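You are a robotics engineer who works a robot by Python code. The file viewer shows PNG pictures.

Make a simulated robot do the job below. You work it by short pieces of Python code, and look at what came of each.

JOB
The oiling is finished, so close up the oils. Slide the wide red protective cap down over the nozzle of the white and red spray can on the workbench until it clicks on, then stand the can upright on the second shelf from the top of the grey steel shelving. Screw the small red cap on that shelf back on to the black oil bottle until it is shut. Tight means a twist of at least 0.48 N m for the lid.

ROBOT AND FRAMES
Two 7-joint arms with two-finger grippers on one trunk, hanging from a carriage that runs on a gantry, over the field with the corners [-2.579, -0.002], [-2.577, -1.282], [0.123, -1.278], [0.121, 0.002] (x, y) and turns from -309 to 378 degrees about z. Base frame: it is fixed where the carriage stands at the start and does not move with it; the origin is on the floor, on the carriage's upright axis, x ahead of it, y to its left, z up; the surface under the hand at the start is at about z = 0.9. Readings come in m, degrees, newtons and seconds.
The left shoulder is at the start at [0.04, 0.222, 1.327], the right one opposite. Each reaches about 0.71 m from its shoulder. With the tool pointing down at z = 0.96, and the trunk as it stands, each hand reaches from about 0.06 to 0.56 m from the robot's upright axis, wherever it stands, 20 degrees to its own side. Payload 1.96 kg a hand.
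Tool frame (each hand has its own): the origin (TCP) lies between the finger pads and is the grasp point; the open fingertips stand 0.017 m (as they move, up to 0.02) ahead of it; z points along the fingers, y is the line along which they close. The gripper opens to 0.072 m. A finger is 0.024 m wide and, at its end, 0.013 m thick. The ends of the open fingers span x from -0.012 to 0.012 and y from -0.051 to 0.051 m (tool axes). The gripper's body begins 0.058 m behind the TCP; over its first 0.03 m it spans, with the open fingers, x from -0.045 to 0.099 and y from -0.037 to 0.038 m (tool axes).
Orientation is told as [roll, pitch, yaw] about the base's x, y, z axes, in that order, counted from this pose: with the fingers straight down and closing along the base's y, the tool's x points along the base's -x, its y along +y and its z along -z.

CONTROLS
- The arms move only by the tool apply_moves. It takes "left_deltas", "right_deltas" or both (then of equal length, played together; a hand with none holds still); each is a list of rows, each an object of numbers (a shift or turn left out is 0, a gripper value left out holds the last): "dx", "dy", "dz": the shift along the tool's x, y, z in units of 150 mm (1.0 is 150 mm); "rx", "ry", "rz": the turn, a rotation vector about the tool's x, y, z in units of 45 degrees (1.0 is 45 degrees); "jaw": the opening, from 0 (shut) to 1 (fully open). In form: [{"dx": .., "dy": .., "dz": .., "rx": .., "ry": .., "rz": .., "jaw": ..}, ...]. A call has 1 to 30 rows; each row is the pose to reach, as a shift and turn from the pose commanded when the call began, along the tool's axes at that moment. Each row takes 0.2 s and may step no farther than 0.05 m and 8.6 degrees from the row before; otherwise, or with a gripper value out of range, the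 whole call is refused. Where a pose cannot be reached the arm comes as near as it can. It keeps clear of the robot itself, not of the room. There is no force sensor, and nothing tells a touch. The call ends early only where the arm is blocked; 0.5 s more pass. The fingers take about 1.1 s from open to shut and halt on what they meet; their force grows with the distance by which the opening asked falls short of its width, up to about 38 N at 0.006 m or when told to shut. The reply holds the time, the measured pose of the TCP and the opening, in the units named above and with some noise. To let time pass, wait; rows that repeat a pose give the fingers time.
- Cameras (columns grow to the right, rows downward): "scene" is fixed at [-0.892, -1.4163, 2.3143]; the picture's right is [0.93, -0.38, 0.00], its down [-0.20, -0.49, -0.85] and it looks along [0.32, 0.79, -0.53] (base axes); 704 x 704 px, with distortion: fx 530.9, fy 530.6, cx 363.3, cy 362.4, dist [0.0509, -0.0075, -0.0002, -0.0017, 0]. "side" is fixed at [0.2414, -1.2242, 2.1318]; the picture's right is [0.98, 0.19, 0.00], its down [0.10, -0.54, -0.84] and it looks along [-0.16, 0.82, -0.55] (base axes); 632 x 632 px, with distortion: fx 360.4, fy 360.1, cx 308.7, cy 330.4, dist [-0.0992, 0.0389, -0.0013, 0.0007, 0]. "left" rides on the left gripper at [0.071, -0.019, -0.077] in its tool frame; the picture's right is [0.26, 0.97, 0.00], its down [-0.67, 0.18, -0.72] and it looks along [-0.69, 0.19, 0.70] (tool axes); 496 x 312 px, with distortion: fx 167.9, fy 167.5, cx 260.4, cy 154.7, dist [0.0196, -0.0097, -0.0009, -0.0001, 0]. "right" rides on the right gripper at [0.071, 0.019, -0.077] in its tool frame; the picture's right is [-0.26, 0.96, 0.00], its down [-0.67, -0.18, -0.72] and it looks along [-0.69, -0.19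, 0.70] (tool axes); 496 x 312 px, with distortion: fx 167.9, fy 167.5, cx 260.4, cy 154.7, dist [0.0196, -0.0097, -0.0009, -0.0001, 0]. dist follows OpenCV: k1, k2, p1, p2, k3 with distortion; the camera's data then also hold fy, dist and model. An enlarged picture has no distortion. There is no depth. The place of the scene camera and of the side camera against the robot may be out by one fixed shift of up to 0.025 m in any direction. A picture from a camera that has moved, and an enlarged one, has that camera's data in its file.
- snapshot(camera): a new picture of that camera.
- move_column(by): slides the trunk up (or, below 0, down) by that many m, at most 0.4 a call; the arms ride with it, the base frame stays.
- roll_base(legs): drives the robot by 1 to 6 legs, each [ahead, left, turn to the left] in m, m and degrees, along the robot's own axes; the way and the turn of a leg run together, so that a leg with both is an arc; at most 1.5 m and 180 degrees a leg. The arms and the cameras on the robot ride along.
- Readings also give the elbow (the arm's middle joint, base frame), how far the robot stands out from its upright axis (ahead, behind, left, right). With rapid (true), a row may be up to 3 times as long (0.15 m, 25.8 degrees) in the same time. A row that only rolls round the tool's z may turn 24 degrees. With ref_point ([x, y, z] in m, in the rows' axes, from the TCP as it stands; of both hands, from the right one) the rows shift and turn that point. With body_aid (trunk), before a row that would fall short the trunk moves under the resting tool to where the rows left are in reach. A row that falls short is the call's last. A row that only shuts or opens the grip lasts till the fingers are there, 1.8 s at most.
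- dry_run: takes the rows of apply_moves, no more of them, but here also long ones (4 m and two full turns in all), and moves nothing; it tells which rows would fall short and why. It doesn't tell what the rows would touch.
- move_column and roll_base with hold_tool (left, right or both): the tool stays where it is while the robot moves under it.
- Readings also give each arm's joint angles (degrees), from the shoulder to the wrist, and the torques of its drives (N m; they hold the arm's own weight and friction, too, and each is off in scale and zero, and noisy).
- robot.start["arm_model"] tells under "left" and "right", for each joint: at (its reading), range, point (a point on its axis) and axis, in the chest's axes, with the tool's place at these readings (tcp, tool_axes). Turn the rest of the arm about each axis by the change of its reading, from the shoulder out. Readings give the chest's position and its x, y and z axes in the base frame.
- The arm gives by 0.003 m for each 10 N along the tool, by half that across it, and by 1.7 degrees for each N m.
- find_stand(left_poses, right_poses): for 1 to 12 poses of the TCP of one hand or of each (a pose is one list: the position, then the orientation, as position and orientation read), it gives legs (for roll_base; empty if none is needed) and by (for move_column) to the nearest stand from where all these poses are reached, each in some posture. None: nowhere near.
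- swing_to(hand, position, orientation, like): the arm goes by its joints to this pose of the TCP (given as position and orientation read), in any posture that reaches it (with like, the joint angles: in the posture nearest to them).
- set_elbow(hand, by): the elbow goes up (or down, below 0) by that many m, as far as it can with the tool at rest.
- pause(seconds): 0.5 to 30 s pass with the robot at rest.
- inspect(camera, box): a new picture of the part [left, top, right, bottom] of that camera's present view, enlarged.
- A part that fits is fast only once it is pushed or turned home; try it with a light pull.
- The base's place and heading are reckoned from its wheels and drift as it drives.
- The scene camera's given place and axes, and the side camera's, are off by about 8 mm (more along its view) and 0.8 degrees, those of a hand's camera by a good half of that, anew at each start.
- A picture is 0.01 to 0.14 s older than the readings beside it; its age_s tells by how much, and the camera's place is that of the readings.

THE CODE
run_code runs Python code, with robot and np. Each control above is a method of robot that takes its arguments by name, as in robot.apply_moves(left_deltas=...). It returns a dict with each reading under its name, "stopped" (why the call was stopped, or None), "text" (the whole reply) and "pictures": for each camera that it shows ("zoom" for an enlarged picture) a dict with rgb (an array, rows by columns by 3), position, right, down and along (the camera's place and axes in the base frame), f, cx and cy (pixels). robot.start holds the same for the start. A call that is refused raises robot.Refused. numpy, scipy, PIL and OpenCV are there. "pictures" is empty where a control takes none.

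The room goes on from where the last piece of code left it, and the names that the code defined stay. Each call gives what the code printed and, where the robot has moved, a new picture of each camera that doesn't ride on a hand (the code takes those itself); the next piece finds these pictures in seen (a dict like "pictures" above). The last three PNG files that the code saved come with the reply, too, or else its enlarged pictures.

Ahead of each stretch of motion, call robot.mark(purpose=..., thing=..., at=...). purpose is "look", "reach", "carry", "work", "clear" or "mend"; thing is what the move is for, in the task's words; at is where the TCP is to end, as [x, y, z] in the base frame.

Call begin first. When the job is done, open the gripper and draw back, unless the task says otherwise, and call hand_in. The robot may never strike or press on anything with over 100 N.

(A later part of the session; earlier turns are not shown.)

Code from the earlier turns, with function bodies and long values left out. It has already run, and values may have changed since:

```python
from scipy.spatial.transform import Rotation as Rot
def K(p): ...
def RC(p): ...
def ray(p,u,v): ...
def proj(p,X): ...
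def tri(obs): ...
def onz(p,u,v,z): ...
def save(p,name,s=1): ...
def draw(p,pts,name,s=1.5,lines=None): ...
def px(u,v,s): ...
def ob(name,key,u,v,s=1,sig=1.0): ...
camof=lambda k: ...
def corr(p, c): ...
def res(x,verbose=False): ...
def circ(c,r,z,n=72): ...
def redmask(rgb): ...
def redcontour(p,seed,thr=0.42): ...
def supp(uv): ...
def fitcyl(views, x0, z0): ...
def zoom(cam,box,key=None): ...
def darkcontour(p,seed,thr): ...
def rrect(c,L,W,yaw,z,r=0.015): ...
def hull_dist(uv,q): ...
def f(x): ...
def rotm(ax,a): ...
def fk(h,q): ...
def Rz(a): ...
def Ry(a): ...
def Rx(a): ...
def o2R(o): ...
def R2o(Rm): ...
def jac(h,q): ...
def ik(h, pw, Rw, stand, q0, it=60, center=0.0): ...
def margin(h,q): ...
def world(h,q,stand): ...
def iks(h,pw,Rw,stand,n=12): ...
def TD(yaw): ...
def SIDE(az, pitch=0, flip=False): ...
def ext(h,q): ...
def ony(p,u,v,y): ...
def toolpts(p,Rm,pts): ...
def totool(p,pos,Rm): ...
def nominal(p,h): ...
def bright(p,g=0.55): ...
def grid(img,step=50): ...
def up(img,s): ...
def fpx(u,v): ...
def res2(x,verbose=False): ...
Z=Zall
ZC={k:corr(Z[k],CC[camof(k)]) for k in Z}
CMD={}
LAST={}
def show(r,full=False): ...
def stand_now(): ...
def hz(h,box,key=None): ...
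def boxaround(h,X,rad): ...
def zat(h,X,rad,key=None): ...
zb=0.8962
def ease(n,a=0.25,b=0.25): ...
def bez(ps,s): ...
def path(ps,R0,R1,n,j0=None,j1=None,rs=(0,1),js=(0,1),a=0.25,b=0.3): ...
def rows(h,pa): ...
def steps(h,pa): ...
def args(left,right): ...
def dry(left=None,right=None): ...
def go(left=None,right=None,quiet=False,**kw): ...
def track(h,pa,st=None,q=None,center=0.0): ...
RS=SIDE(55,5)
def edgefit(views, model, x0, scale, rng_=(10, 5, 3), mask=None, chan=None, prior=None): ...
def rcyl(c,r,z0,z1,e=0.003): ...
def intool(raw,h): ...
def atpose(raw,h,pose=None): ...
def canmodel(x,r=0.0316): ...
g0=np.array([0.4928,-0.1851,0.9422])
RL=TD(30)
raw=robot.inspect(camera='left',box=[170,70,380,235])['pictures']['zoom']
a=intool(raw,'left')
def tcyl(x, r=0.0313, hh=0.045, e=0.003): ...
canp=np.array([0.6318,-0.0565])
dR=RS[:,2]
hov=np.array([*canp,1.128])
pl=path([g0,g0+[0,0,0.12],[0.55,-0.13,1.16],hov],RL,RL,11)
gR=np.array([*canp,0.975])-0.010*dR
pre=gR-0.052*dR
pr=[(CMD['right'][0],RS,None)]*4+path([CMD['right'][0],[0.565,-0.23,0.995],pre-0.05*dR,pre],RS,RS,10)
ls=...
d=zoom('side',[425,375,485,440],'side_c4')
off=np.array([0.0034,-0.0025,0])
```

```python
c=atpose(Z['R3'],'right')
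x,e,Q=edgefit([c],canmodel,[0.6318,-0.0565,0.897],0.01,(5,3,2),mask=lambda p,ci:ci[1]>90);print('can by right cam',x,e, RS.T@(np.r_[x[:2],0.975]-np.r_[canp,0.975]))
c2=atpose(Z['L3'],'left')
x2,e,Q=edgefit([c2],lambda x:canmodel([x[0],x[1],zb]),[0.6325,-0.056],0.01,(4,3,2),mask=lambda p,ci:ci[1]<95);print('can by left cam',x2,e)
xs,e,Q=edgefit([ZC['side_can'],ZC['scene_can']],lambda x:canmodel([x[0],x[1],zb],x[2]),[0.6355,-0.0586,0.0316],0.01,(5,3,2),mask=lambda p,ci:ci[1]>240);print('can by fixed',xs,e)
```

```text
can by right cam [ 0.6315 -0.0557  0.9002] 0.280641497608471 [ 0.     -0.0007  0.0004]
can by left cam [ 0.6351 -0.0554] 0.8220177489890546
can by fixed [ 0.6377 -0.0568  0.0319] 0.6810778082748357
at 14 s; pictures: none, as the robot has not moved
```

```python
canp=np.array([0.6320,-0.0553]);gR=np.array([*canp,0.975])-0.010*dR
pr=path([CMD['right'][0],gR-0.04*dR,gR-0.02*dR,gR],RS,RS,6,b=0.5)+[(gR,RS,0.0)]
robot.mark(purpose='reach',thing='white and red spray can',at=gR.tolist())
r=go(None,pr)
Z['L4']=robot.inspect(camera='left',box=[150,0,400,235])['pictures']['zoom']
Z['R4']=robot.inspect(camera='right',box=[100,0,420,270])['pictures']['zoom']
ls=[circ(canp,0.0316,z) for z in(0.898,0.975,1.022)]+[circ(canp,0.007,1.0555),circ(hov,0.0313,hov[2]-0.003),circ(hov,0.0313,hov[2]-0.046)]
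draw(atpose(Z['L4'],'left'),[],'a.png',2,ls);draw(atpose(Z['R4'],'right'),[],'b.png',2,ls)
d=zoom('side',[425,375,485,440],'side_c5');draw(d,[],'c.png',1.4,[l+off for l in ls])
e_=zoom('scene',[545,365,605,425],'scene_c5')
```

```text
t 16.4 stopped None base [0.1204, -0.1717, -0.1] chest [0.1191, -0.1721, 1.2499]
 left: p [0.6327, -0.0571, 1.1282] o [0.1, 0.2, 29.9] gap 0.069 q [124.6, -8.1, 21.7, 56.0, 34.0, -65.6, 17.3] elbow [0.3837, 0.0055, 1.3773] | err [ 0.0009 -0.0006  0.0002] [-0.   0.2 -0.1]
    tq [14.07, 1.43, 0.94, -4.58, 0.01, -0.03, 0.07]
 right: p [0.6284, -0.064, 0.9745] o [0.4, 85.2, -124.5] gap 0.0671 q [62.0, 4.8, 67.3, 55.8, -30.7, -0.5, 79.8] elbow [0.3852, -0.3901, 1.1197] | err [ 0.0021 -0.0005 -0.0014] [ 0.1 -0.1  0.1]
    tq [12.6, -1.56, 5.65, 1.29, -1.58, -0.14, 0.06]
["right joints allow a turn about the tool's z of: [160.0, -320.0]"]
at 16 s; pictures: scene, side, a.png, b.png, c.png
```

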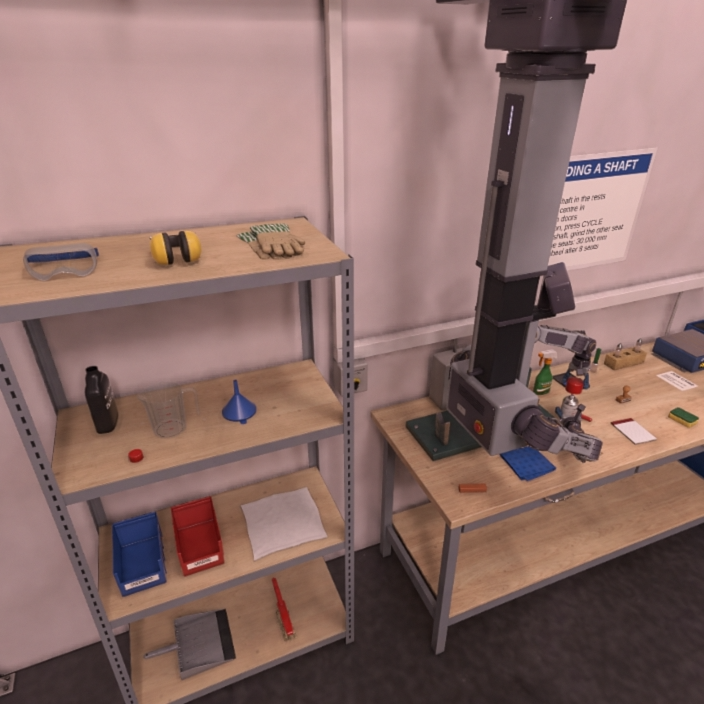

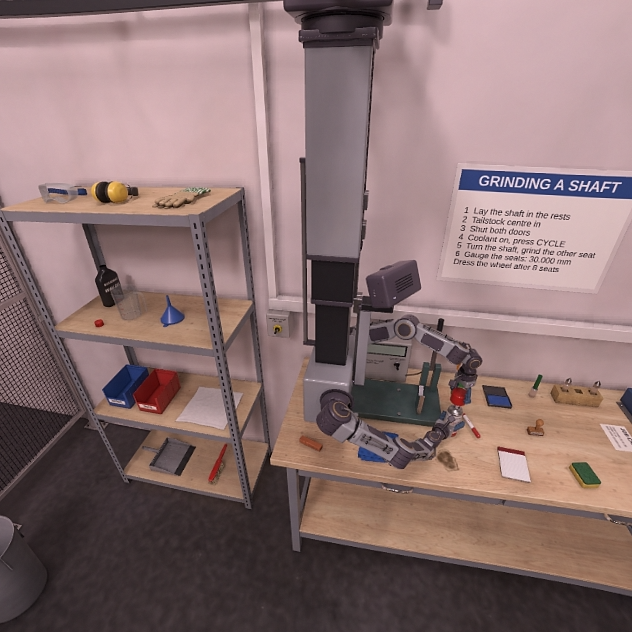

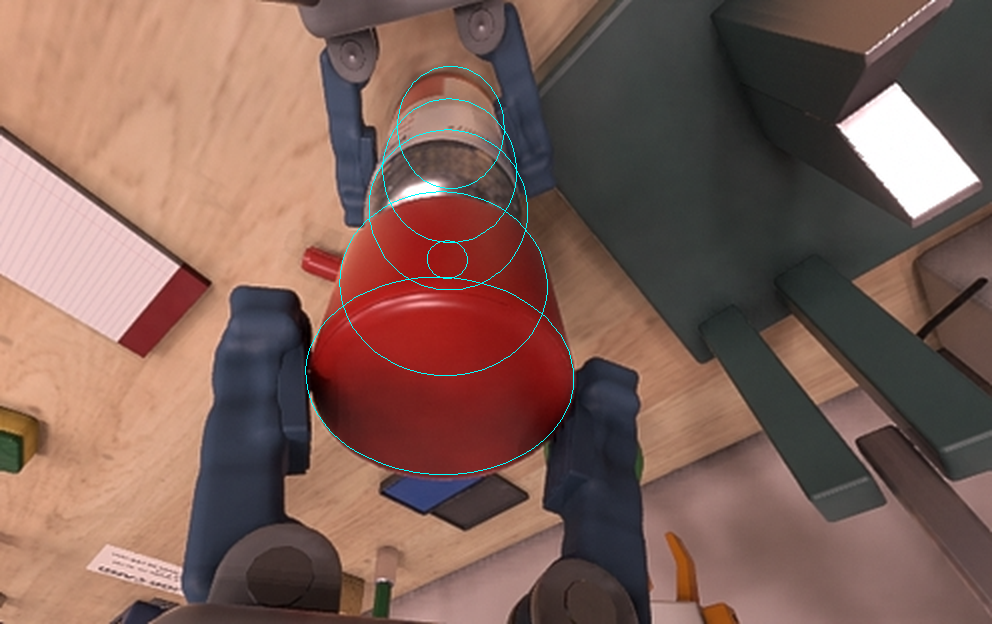

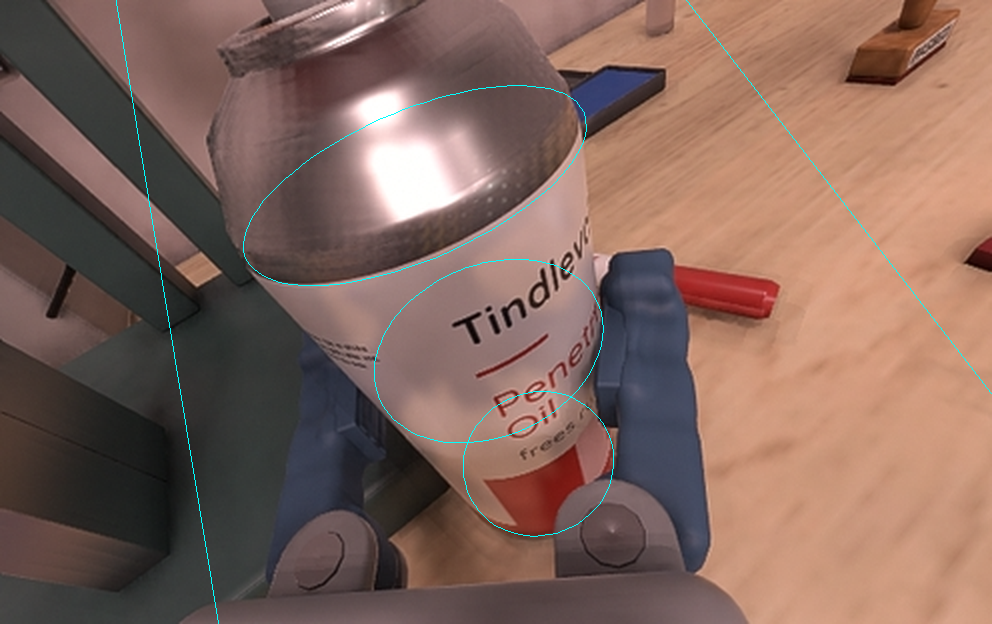

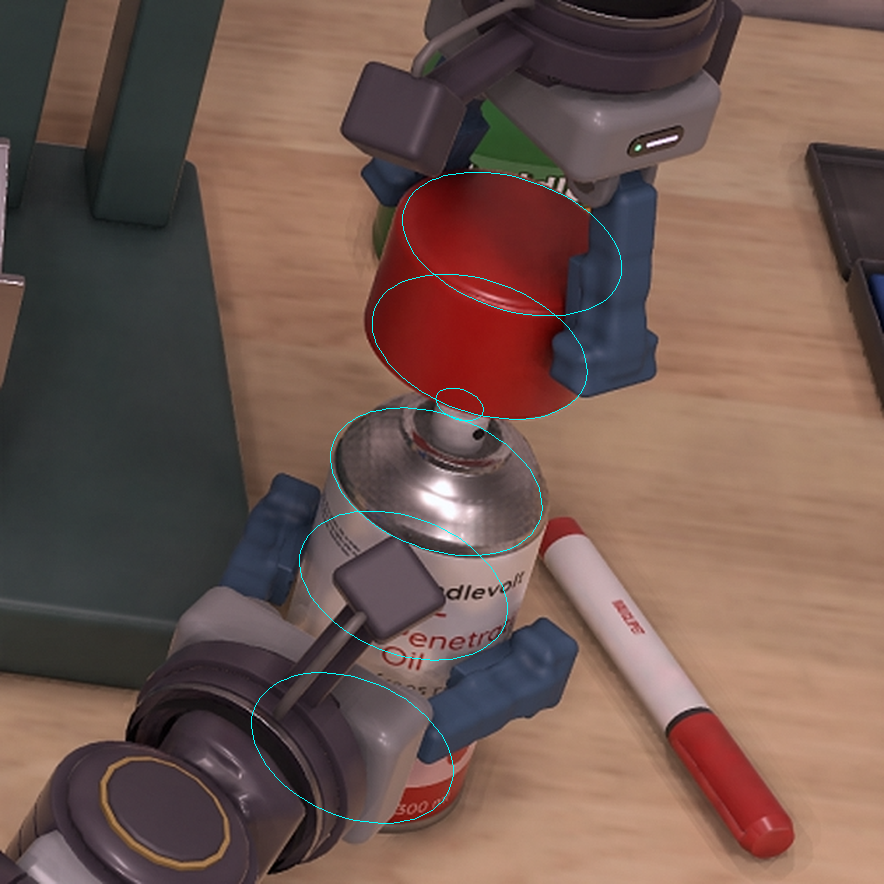

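```python
d,e_=ZC['side_c5'],ZC['scene_c5']
def notblue(p,ci,w=7):
    u,v=int(ci[0]),int(ci[1]);a=p['rgb'][max(0,v-w):v+w+1,max(0,u-w):u+w+1].astype(int)
    return not((a[...,2]>a[...,0]+5).any())
xc,e,Q=edgefit([d,e_],lambda x:rcyl(x,0.0316,x[2],x[2]+0.0445),[0.634,-0.059,1.082],0.01,(7,4,2),mask=notblue);print('cap',xc,e)
def tiltcap(x): return rcyl([0,0],0.0316,0,0.0445)@Rot.from_rotvec([x[3],x[4],0]).as_matrix().T+x[:3]
print('cap tilt',edgefit([d,e_],tiltcap,np.r_[xc,0,0],0.01,(3,2),mask=notblue)[:2])
def upper(p,ci): 
    return proj(p,[0.636,-0.058,1.03])[0][1]<ci[1]<proj(p,[0.636,-0.058,0.97])[0][1] and notblue(p,ci)
xk,e,Q=edgefit([d,e_],lambda x:canmodel([x[0],x[1],zb],x[2]),[0.637,-0.058,0.0318],0.01,(6,3,2),mask=upper);print('can',xk,e)
ls=[circ(xc,0.0316,xc[2]),circ(xc,0.0316,xc[2]+0.0415),circ(xk,xk[2],1.021),circ(xk,0.007,1.0555)]
draw(d,[],'a.png',1.4,ls);draw(e_,[],'b.png',1.4,ls)
a=atpose(Z['L4'],'left')
print('cap by left',edgefit([a],lambda x:rcyl(x,0.0316,x[2],x[3]),[0.632,-0.0565,1.08,1.125],0.01,(5,3,2),mask=notblue)[:2])
```

```text
cap [ 0.6331 -0.0593  1.0827] 0.5717516554657038
cap tilt (array([ 0.6332, -0.0597,  1.0836,  0.0124, -0.0228]), np.float64(0.6335782628758011))
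can [ 0.6385 -0.0565  0.0316] 0.8082295696577262
cap by left (array([ 0.6323, -0.0555,  1.0825,  1.1266]), np.float64(0.28619011515166903))
at 16 s; pictures: a.png, b.png
```

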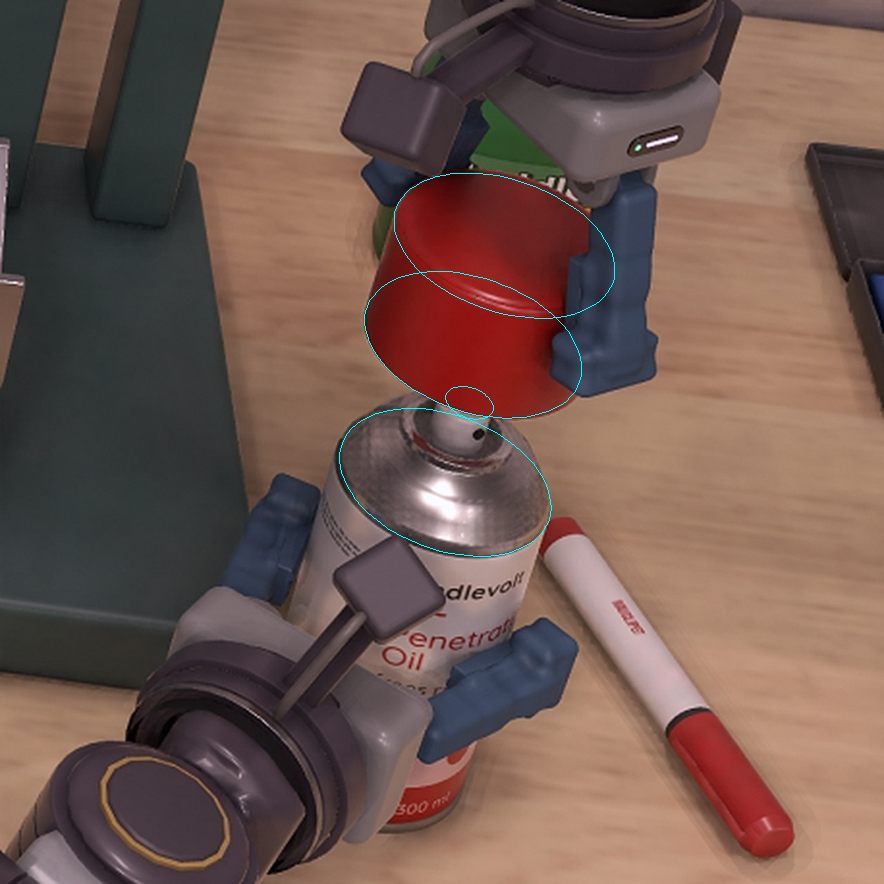

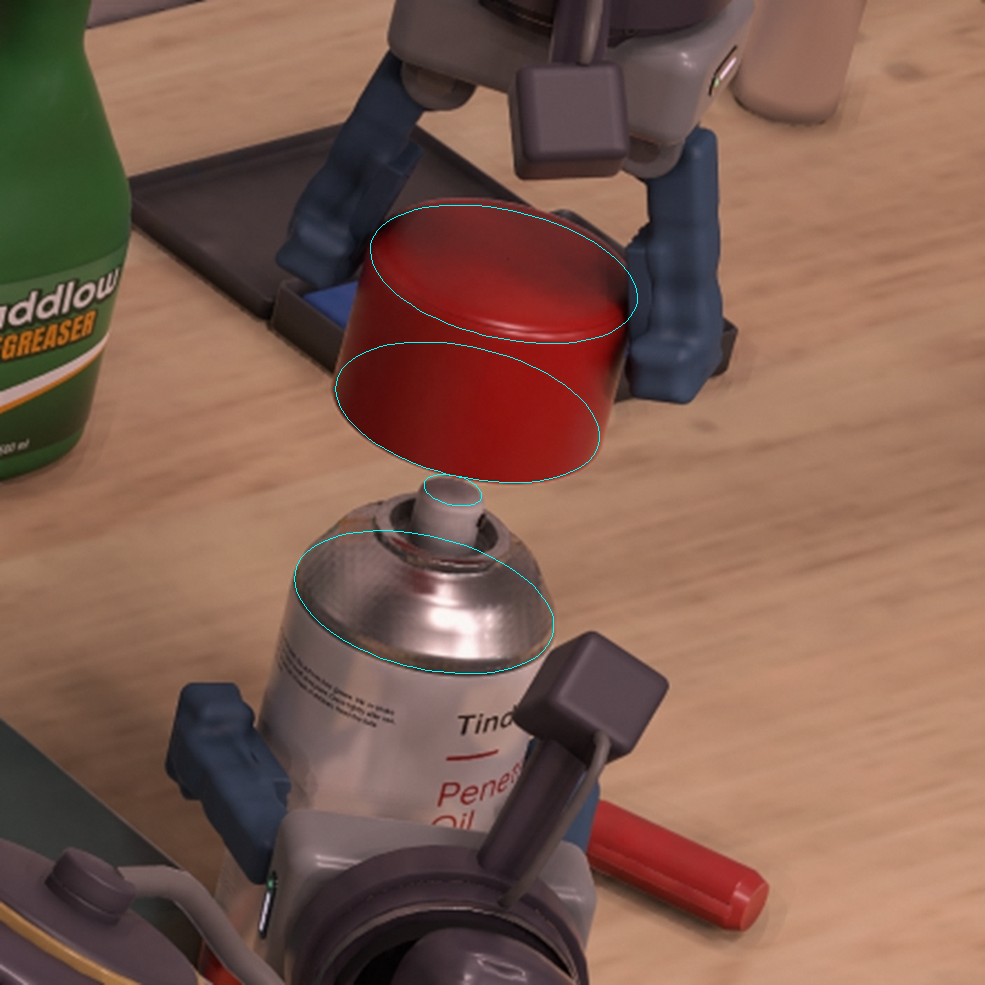

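```python
ax=hov[:2]+[0.0032,0.0012]
p1=np.r_[ax,1.077]
pl=path([hov,np.r_[ax,1.115],np.r_[ax,1.10],p1],RL,RL,7,b=0.5)
robot.mark(purpose='work',thing='wide red protective cap on to the spray can',at=[*ax,1.066])
r=go(pl)
def capviews(tag):
    d=zoom('side',[430,385,480,435],'side_'+tag);e_=zoom('scene',[545,375,595,425],'scene_'+tag)
    Z['R'+tag]=robot.inspect(camera='right',box=[100,0,350,157])['pictures']['zoom']
    return d,e_,atpose(Z['R'+tag],'right')
d,e_,c=capviews('c6')
save(d,'a.png',1.4);save(e_,'b.png',1.3);draw(c,[],'c.png',2,[circ(canp,0.0316,1.022)])
```

```text
t 18.2 stopped None base [0.1204, -0.1717, -0.1] chest [0.1191, -0.1721, 1.2499]
 left: p [0.6347, -0.0556, 1.0762] o [0.1, 0.2, 29.9] gap 0.069 q [118.5, -7.3, 22.3, 56.3, 32.7, -59.2, 18.3] elbow [0.3967, 0.0076, 1.35] | err [-0.0003 -0.0003 -0.0008] [-0.   0.2 -0.1]
    tq [13.87, 1.62, 1.33, -4.12, -0.03, 0.04, 0.06]
 right: p [0.6284, -0.064, 0.9745] o [0.4, 85.2, -124.5] gap 0.0671 q [62.1, 4.8, 67.3, 55.9, -30.7, -0.4, 79.8] elbow [0.3852, -0.3901, 1.1197] | err [ 0.0021 -0.0005 -0.0014] [ 0.1 -0.1  0.1]
    tq [11.88, -1.66, 5.72, 0.79, -1.96, -0.31, -0.04]
["left joints allow a turn about the tool's z of: [280.0, -190.0]"]
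at 18 s; pictures: scene, side, a.png, b.png, c.png
```

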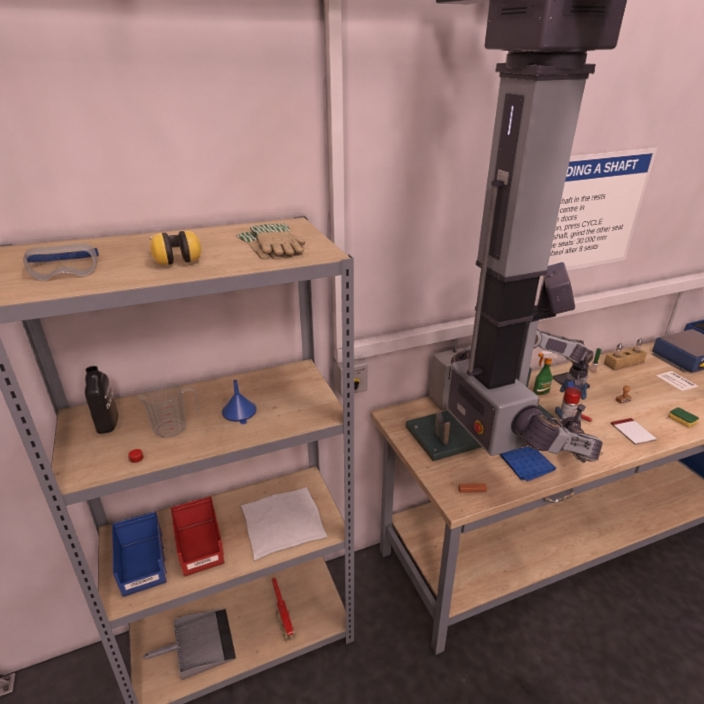

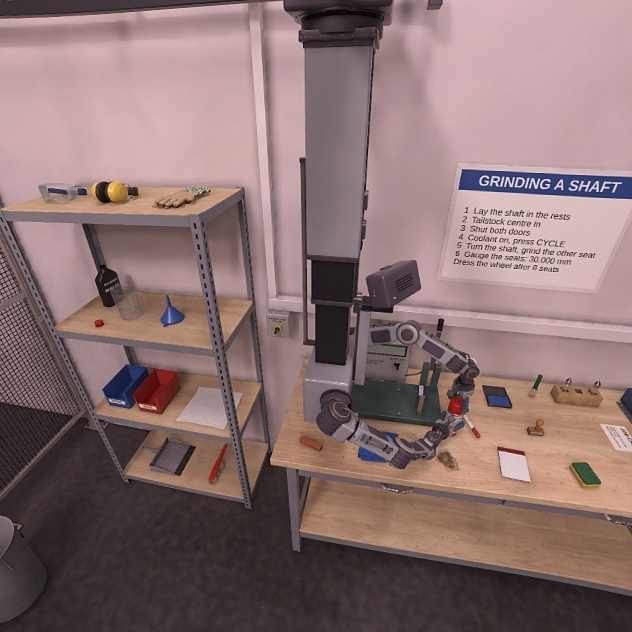

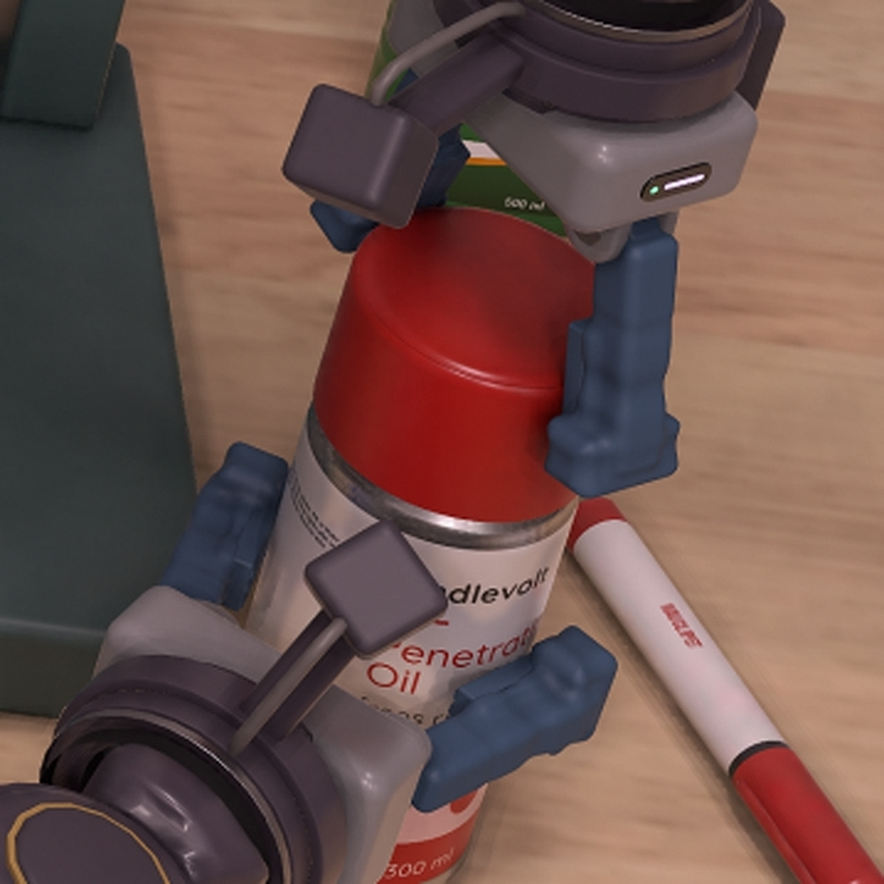

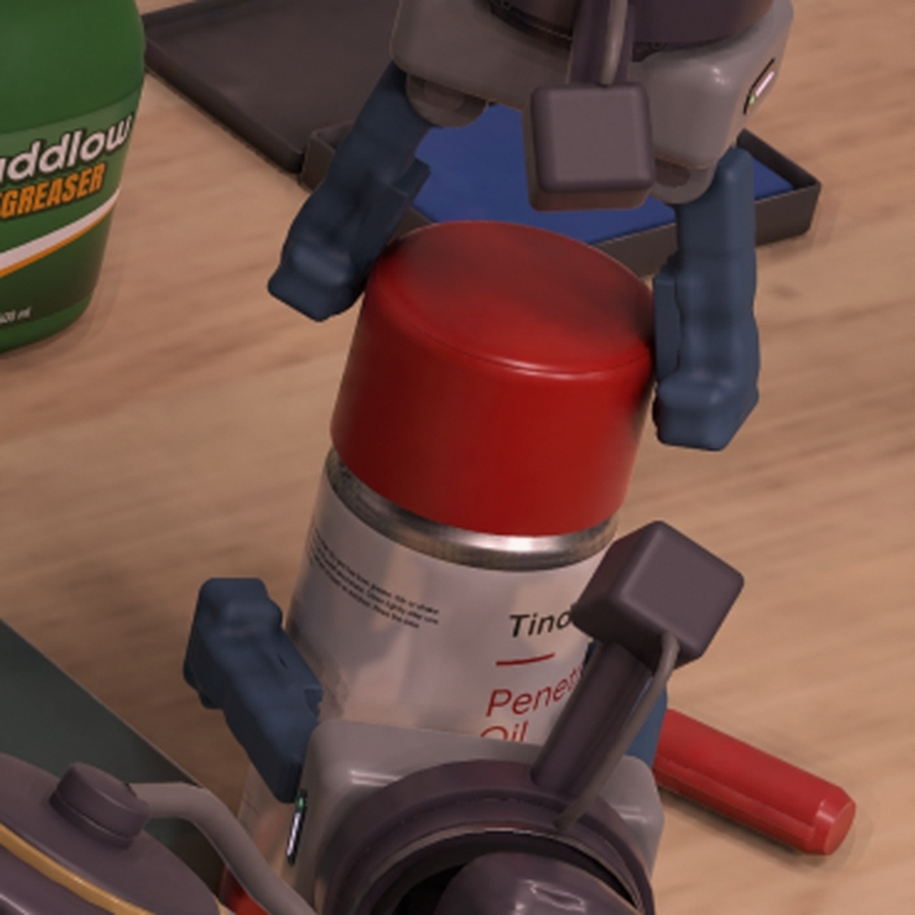

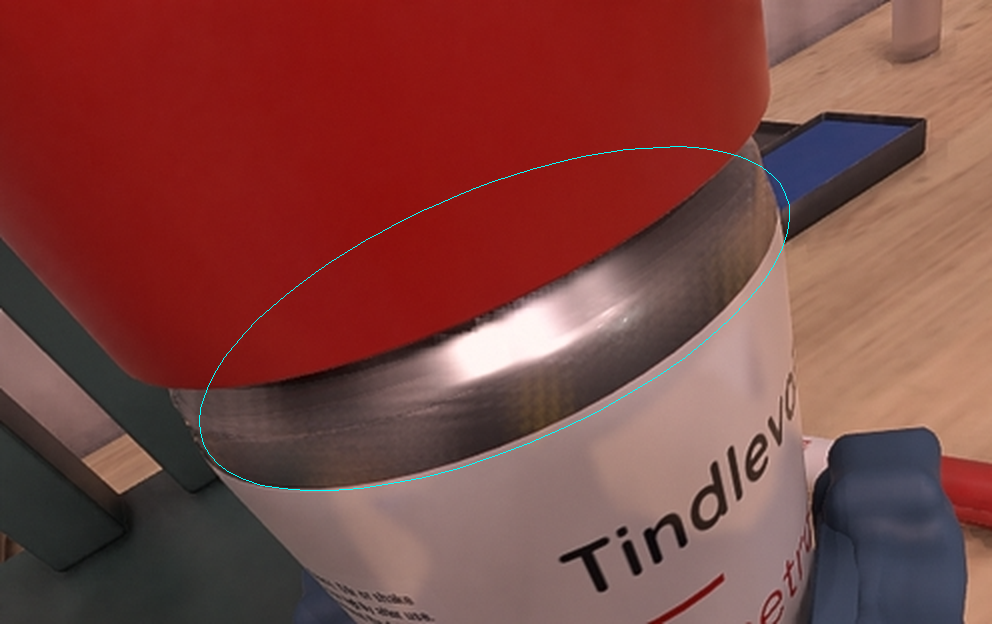

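```python
tq0=np.array(LAST['left_joint torques'])
def wrench(h,tq_ref):
    q=np.array(LAST[h+'_joint angles']);p,Rm,J=jac(h,q);B=Rz(stand_now()[2])
    dt=np.array(LAST[h+'_joint torques'])-tq_ref;w=np.array([.3,.3,.15,.15,.06,.06,.04])
    A=np.r_[J.T/w[:,None],np.c_[np.zeros((3,3)),np.eye(3)/0.5]];x=np.linalg.lstsq(A,np.r_[dt/w,0,0,0],rcond=None)[0]
    return (B@x[:3]).round(1),(B@x[3:]).round(2)
p2=np.r_[ax,1.061]
r=go(path([p1,p2],RL,RL,6,a=0.2,b=0.3));print(wrench('left',tq0))
d,e_,c=capviews('c7')
save(e_,'b.png',1.3);draw(c,[],'c.png',2,[circ(canp,0.0316,1.022)])
```

```text
t 19.6 stopped None base [0.1203, -0.1717, -0.1] chest [0.1191, -0.1719, 1.2509]
 left: p [0.6353, -0.0559, 1.0723] o [0.0, 0.2, 29.9] gap 0.069 q [117.9, -7.2, 22.5, 56.5, 32.5, -58.4, 18.5] elbow [0.3994, 0.0058, 1.3464] | err [ 0.0003 -0.0006  0.0113] [-0.1  0.2 -0.1]
    tq [2.45, 0.68, -0.97, 0.41, -0.01, 1.22, 0.05]
 right: p [0.6289, -0.0639, 0.9747] o [-1.3, 85.1, -126.4] gap 0.0671 q [62.0, 4.8, 67.3, 56.0, -30.5, -0.5, 79.9] elbow [0.3848, -0.3898, 1.1207] | err [ 0.0026 -0.0004 -0.0012] [ 0.1  0.  -0.1]
    tq [11.76, -1.58, 5.69, 0.34, -1.76, -0.08, -0.11]
["left joints allow a turn about the tool's z of: [280.0, -190.0]"]
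(array([  8.2,   0.5, -26.7]), array([ 0.46,  0.33, -0.03]))
at 20 s; pictures: scene, side, b.png, c.png
```

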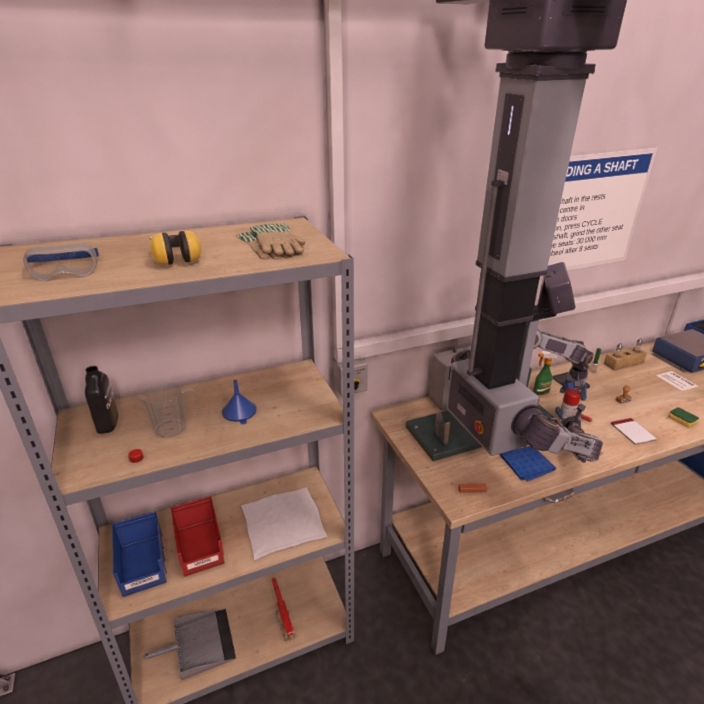

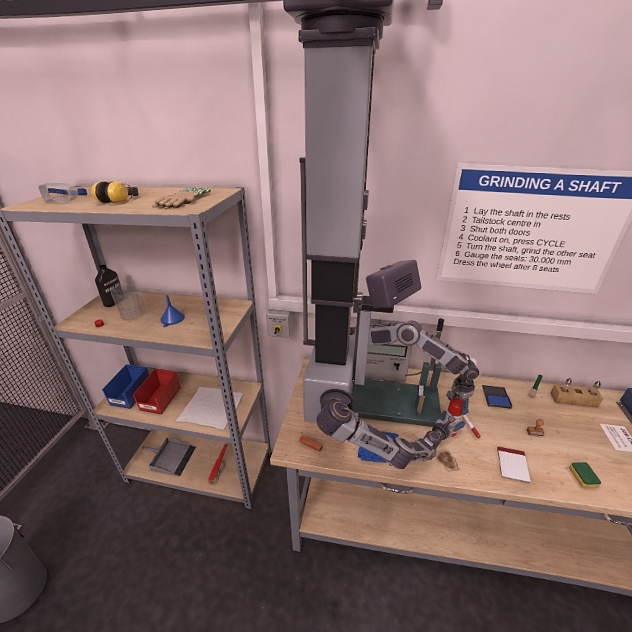

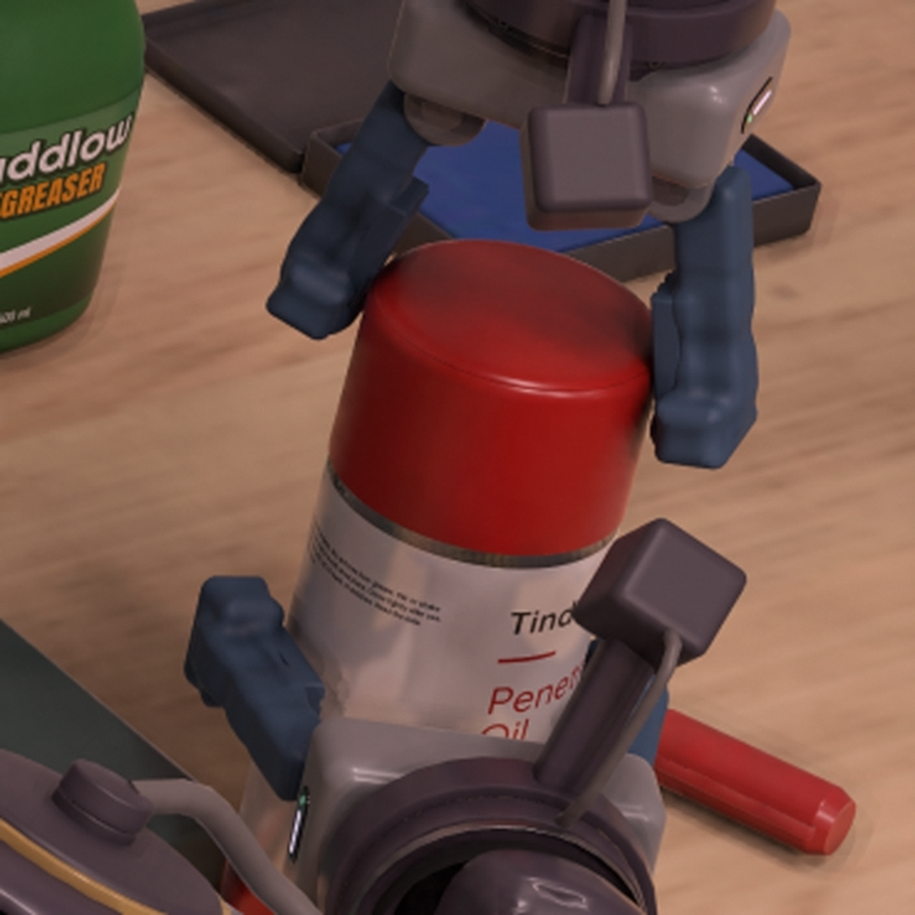

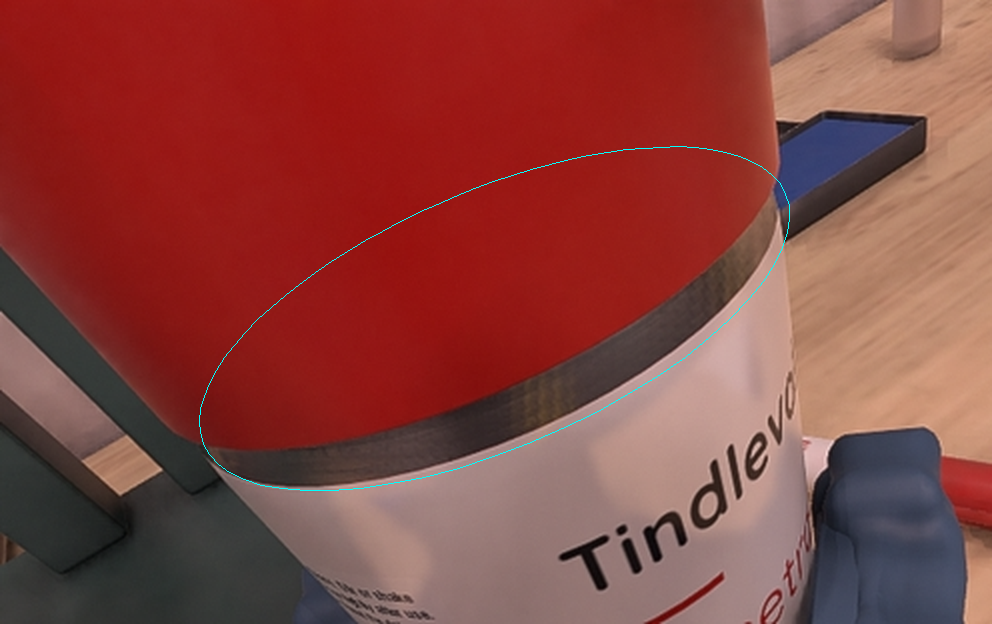

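```python
p3=np.r_[ax,1.0752]
robot.mark(purpose='work',thing='wide red protective cap: light pull to check it',at=p3.tolist())
r=go(path([p2,p3],RL,RL,4,a=0.2,b=0.5));print(wrench('left',tq0))
d,e_,c=capviews('c8')
save(e_,'b.png',1.3);draw(c,[],'c.png',2,[circ(canp,0.0316,1.022)])
```

```text
t 20.9 stopped None base [0.1204, -0.1717, -0.1] chest [0.1188, -0.1717, 1.2515]
 left: p [0.6351, -0.0564, 1.074] o [0.0, 0.2, 29.9] gap 0.0684 q [118.1, -7.2, 22.3, 56.5, 32.5, -58.6, 18.5] elbow [0.3967, 0.0064, 1.3501] | err [ 0.0001 -0.0011 -0.0012] [-0.1  0.2 -0.1]
    tq [16.91, 1.38, 0.66, -5.95, 0.23, -0.15, 0.05]
 right: p [0.6279, -0.0642, 0.9758] o [0.9, 85.1, -124.3] gap 0.0671 q [62.3, 4.8, 67.3, 56.2, -30.5, -0.2, 79.8] elbow [0.3854, -0.393, 1.1175] | err [ 0.0016 -0.0007 -0.0001] [ 0.  -0.1 -0.2]
    tq [10.88, -0.59, 4.63, 0.65, -1.12, -0.04, 0.08]
["left joints allow a turn about the tool's z of: [280.0, -190.0]"]
(array([ 4.2, -0.4,  7.3]), array([ 0.76,  1.03, -0.02]))
at 21 s; pictures: scene, side, b.png, c.png
```

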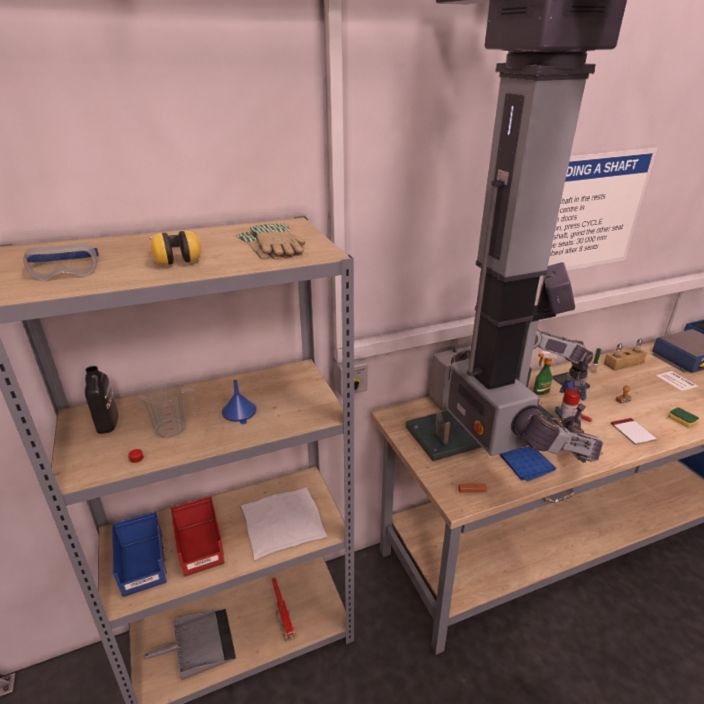

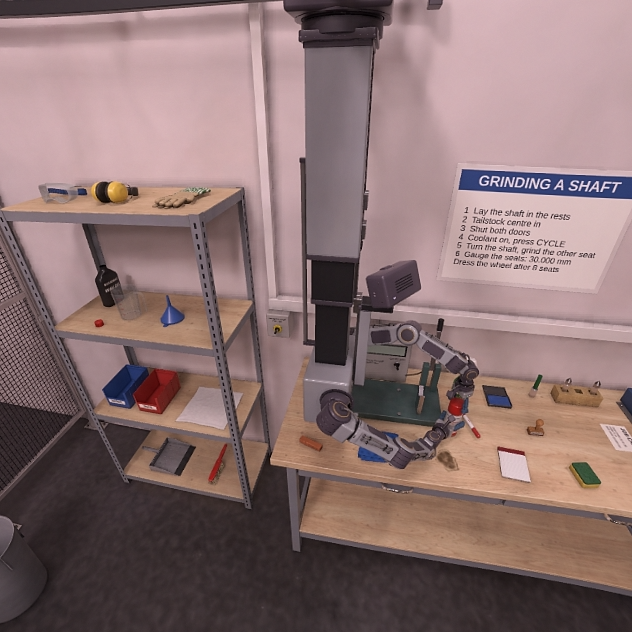

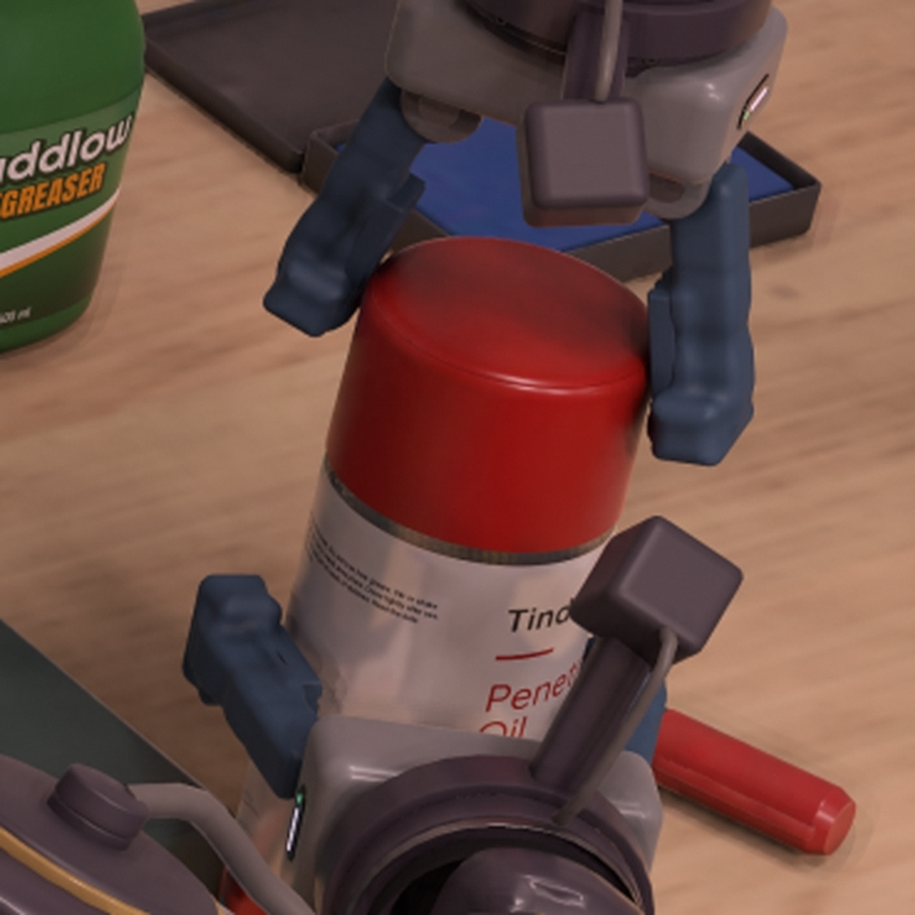

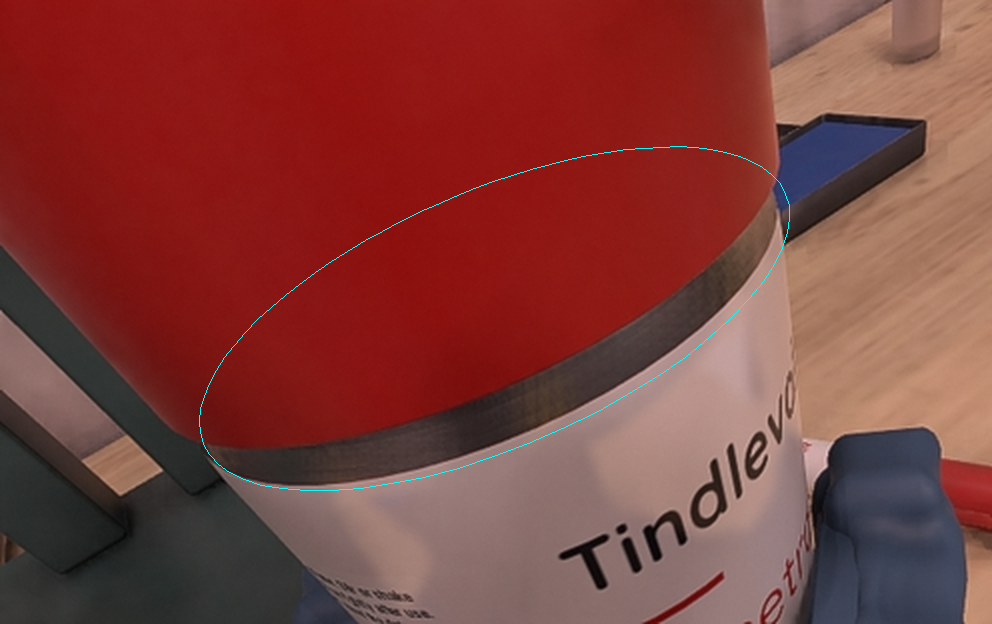

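```python
BOX={'shelf2':([-1.26,-0.09,1.175],[-0.36,0.355,1.22]),'top':([-1.26,-0.09,1.743],[-0.36,0.355,1.792]),
'postL':([-1.26,-0.09,0],[-1.218,-0.05,1.8]),'postR':([-0.40,-0.09,0],[-0.358,-0.05,1.8]),'postBL':([-1.26,0.315,0],[-1.22,0.355,1.8]),'postBR':([-0.40,0.315,0],[-0.36,0.355,1.8]),
'wall':([-3,0.36,0],[3,1,3]),'topitems':([-1.2,0.0,1.79],[-0.45,0.3,1.885]),'handle':([-0.87,0.085,1.24],[-0.825,0.12,1.37]),'spout':([-1.003,0.08,1.33],[-0.96,0.12,1.37]),
'bottle':([-1.137,0.15,1.22],[-1.073,0.27,1.39]),'bench':([-0.1,-0.345,0.85],[1.7,0.36,0.898]),'V1':([0.495,-0.02,0.9],[0.52,0.09,1.047]),'V2':([0.05,-0.02,0.9],[0.08,0.09,1.047]),'lever':([0.50,0.14,0.9],[0.59,0.21,1.33]),'gauge':([0.15,0.2,0.9],[0.47,0.36,1.16])}
CYL={'jug':([-0.923,0.103],0.063,1.22,1.37),'funnel':([-0.698,0.113],0.06,1.22,1.27),'funnel2':([-0.698,0.113],0.02,1.22,1.35)}
def sdf(Pp,skip=()):
    out={}
    for k,(a,b) in BOX.items():
        if k in skip: continue
        d=np.maximum(np.array(a)-Pp,Pp-np.array(b));out[k]=np.linalg.norm(np.maximum(d,0),axis=1)+np.minimum(d.max(1),0)
    for k,(c,r,z0,z1) in CYL.items():
        if k in skip: continue
        d=np.c_[np.linalg.norm(Pp[:,:2]-c,axis=1)-r,np.maximum(z0-Pp[:,2],Pp[:,2]-z1)];out[k]=np.linalg.norm(np.maximum(d,0),axis=1)+np.minimum(d.max(1),0)
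    return out
def armsph(h,q,st,fingers=False):
    p,Rm,Ps=world(h,q,st);S_=[];nm=[]
    for n,a,b,r in[('upper',Ps[1],Ps[3],0.045),('fore',Ps[3],Ps[4],0.04),('wrist',Ps[4],Ps[5],0.048),('hand',Ps[5],p-0.09*Rm[:,2],0.046)]:
        for t in np.linspace(0,1,6):S_.append([*(a+(b-a)*t),r]);nm.append(n)
    S_+= [[*Ps[3],0.058],[*Ps[1],0.065],[*(p+Rm@[0.081,0.021*(-1 if h=='left' else 1),-0.088]),0.025]];nm+=['elbow','shoulder','cam']
    if fingers:
        for s in(-1,1):S_.append([*(p+Rm@[0,s*0.043,0.005]),0.015]);nm.append('finger')
    return np.array(S_),nm
def bodysph(st):
    pts=[[x,y,z,0.01] for x in(-0.085,0.085) for y in(-0.13,0,0.13) for z in(-0.125,0.07)]+[[0.195,y,z,0.01] for y in(-0.03,0.03) for z in(0.30,0.32)]+[[0.08,y,z,0.01] for y in(-0.08,0.08) for z in np.arange(0.1,0.7,0.04)]
    for t in np.linspace(0,1,4):
        for u in np.linspace(0,1,4):
            a=np.array([0.167,-0.123,0.357])*(1-t)+np.array([0.262,0.01,0.357])*t;b=np.array([0.145,-0.094,0.444])*(1-t)+np.array([0.24,0.039,0.444])*t;pts.append([*(a*(1-u)+b*u),0.01])
        pts.append([*(a+[-0.045,0.032,-0.025]),0.01])
    pts=np.array(pts);pts[:,:3]=pts[:,:3]@Rz(st[2]).T+[st[0],st[1],st[3]];return pts,['body']*len(pts)
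def clear(S_,nm,skip=()):
    best=(9,)
    for k,d in sdf(S_[:,:3],skip).items():
        d=d-S_[:,3];i=d.argmin()
        if d[i]<best[0]:best=(round(float(d[i]),3),nm[i],k)
    return best
mouth=np.array([-1.1054,0.2114,1.4273]);scap=np.array([-1.0287,-0.007,1.2395])
RB=SIDE(86,5);gB=np.array([-1.1054,0.2114,1.325])-0.052*RB[:,2]
for st in[(-0.96,-0.31,90,1.49),(-0.95,-0.32,85,1.47),(-0.94,-0.31,90,1.49),(-0.97,-0.335,80,1.47),(-0.93,-0.29,95,1.50),(-0.96,-0.36,80,1.42)]:
    print(st,clear(*bodysph(st)))
    for nm_,p,Rm in[('scap',scap-[0,0,0.005],TD(90)),('over',mouth+[0,0,0.045],TD(90)),('mouth',mouth,TD(90))]:
        for q in iks('left',p,Rm,st,5)[:2]:print('  L',nm_,q.round(),ext('left',q).round(3),clear(*armsph('left',q,st)))
    for q in iks('right',gB,RB,st,6)[:2]:print('  R',q.round(),ext('right',q).round(3),clear(*armsph('right',q,st),skip=('bottle',)))
```

```text
(-0.96, -0.31, 90, 1.49) (0.015, 'body', 'top')
  L scap [116.  10.  57. 117.  54. -10.  14.] 0.316 (-0.032, 'elbow', 'postL')
  L scap [129.  -2.  40. 119.  30. -15.  21.] 0.316 (0.004, 'elbow', 'postL')
  L over [126.  -3.   2.  36. -40. -90.  44.] 0.512 (-0.006, 'elbow', 'postL')
  L over [129. -10.  10.  41.  32. -87. -18.] 0.512 (0.027, 'elbow', 'postL')
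  L mouth [124.  -5.  -6.  41. -49. -79.  50.] 0.5 (-0.0, 'elbow', 'postL')
  L mouth [131.  -7.   9.  54.   8. -76.   3.] 0.5 (0.013, 'elbow', 'postL')
(-0.95, -0.32, 85, 1.47) (0.004, 'body', 'top')
  L scap [121.  18.  55. 123.  54. -12.  15.] 0.296 (-0.034, 'elbow', 'postL')
  L scap [131.   9.  42. 124.  37. -15.  19.] 0.296 (-0.014, 'elbow', 'postL')
  L over [130.   2.  -2.  40. -40. -90.  42.] 0.508 (0.0, 'elbow', 'postL')
  L over [132.  -5.   6.  43.  35. -89. -22.] 0.508 (0.037, 'elbow', 'postL')
  L mouth [129.  -0. -10.  46. -49. -79.  47.] 0.494 (0.009, 'elbow', 'postL')
  L mouth [130.  -3.  13.  49.  43. -78. -27.] 0.494 (0.03, 'elbow', 'postL')
(-0.94, -0.31, 90, 1.49) (0.015, 'body', 'top')
  L scap [118.  13.  54. 120.  52. -10.  12.] 0.306 (-0.032, 'elbow', 'postL')
  L over [129.  -2.  -1.  42. -34. -87.  36.] 0.509 (0.008, 'elbow', 'postL')
  L over [130.  -8.   9.  43.  31. -86. -19.] 0.509 (0.036, 'elbow', 'postL')
  L mouth [127.  -6.  16.  48.  41. -76. -26.] 0.497 (0.032, 'elbow', 'postL')
  L mouth [ 102.  -14.  -18.    3.   67. -113.  -55.] 0.497 (0.047, 'upper', 'postL')
(-0.97, -0.335, 80, 1.47) (0.016, 'body', 'top')
  L scap [122.  19.  53. 122.  53. -13.  17.] 0.3 (-0.029, 'elbow', 'postL')
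  L scap [135.   5.  34. 123.  28. -17.  24.] 0.3 (0.004, 'elbow', 'postL')
  L over [130.   5.  -4.  40. -43. -90.  46.] 0.506 (-0.008, 'elbow', 'postL')
  L over [132.  -3.   4.  44.  36. -88. -21.] 0.506 (0.028, 'elbow', 'postL')
  L mouth [131.  -0.  11.  50.  44. -78. -26.] 0.492 (0.021, 'elbow', 'postL')
(-0.93, -0.29, 95, 1.5) (-0.001, 'body', 'top')
  L scap [115.  10.  56. 120.  53.  -7.  10.] 0.306 (-0.029, 'elbow', 'postL')
  L scap [131.  -5.  36. 122.  24. -12.  19.] 0.306 (0.027, 'elbow', 'postL')
  L over [128.  -6.   0.  42. -41. -85.  41.] 0.505 (0.011, 'elbow', 'postL')
  L mouth [127.  -9.  20.  49.  45. -74. -29.] 0.494 (0.035, 'elbow', 'postL')
(-0.96, -0.36, 80, 1.42) (0.0, 'body', 'top')
  L scap [129.  22.  54. 119.  56. -23.  12.] 0.31 (-0.054, 'elbow', 'postL')
  L scap [139.  15.  41. 120.  40. -26.  16.] 0.31 (-0.028, 'elbow', 'postL')
  L mouth [126.   1.  -1.  31.   5. -95.   3.] 0.529 (0.022, 'elbow', 'postL')
  L mouth [123.   5.   0.  25. -21. -98.  26.] 0.529 (0.006, 'elbow', 'postL')
at 21 s; pictures: none, as the robot has not moved
```

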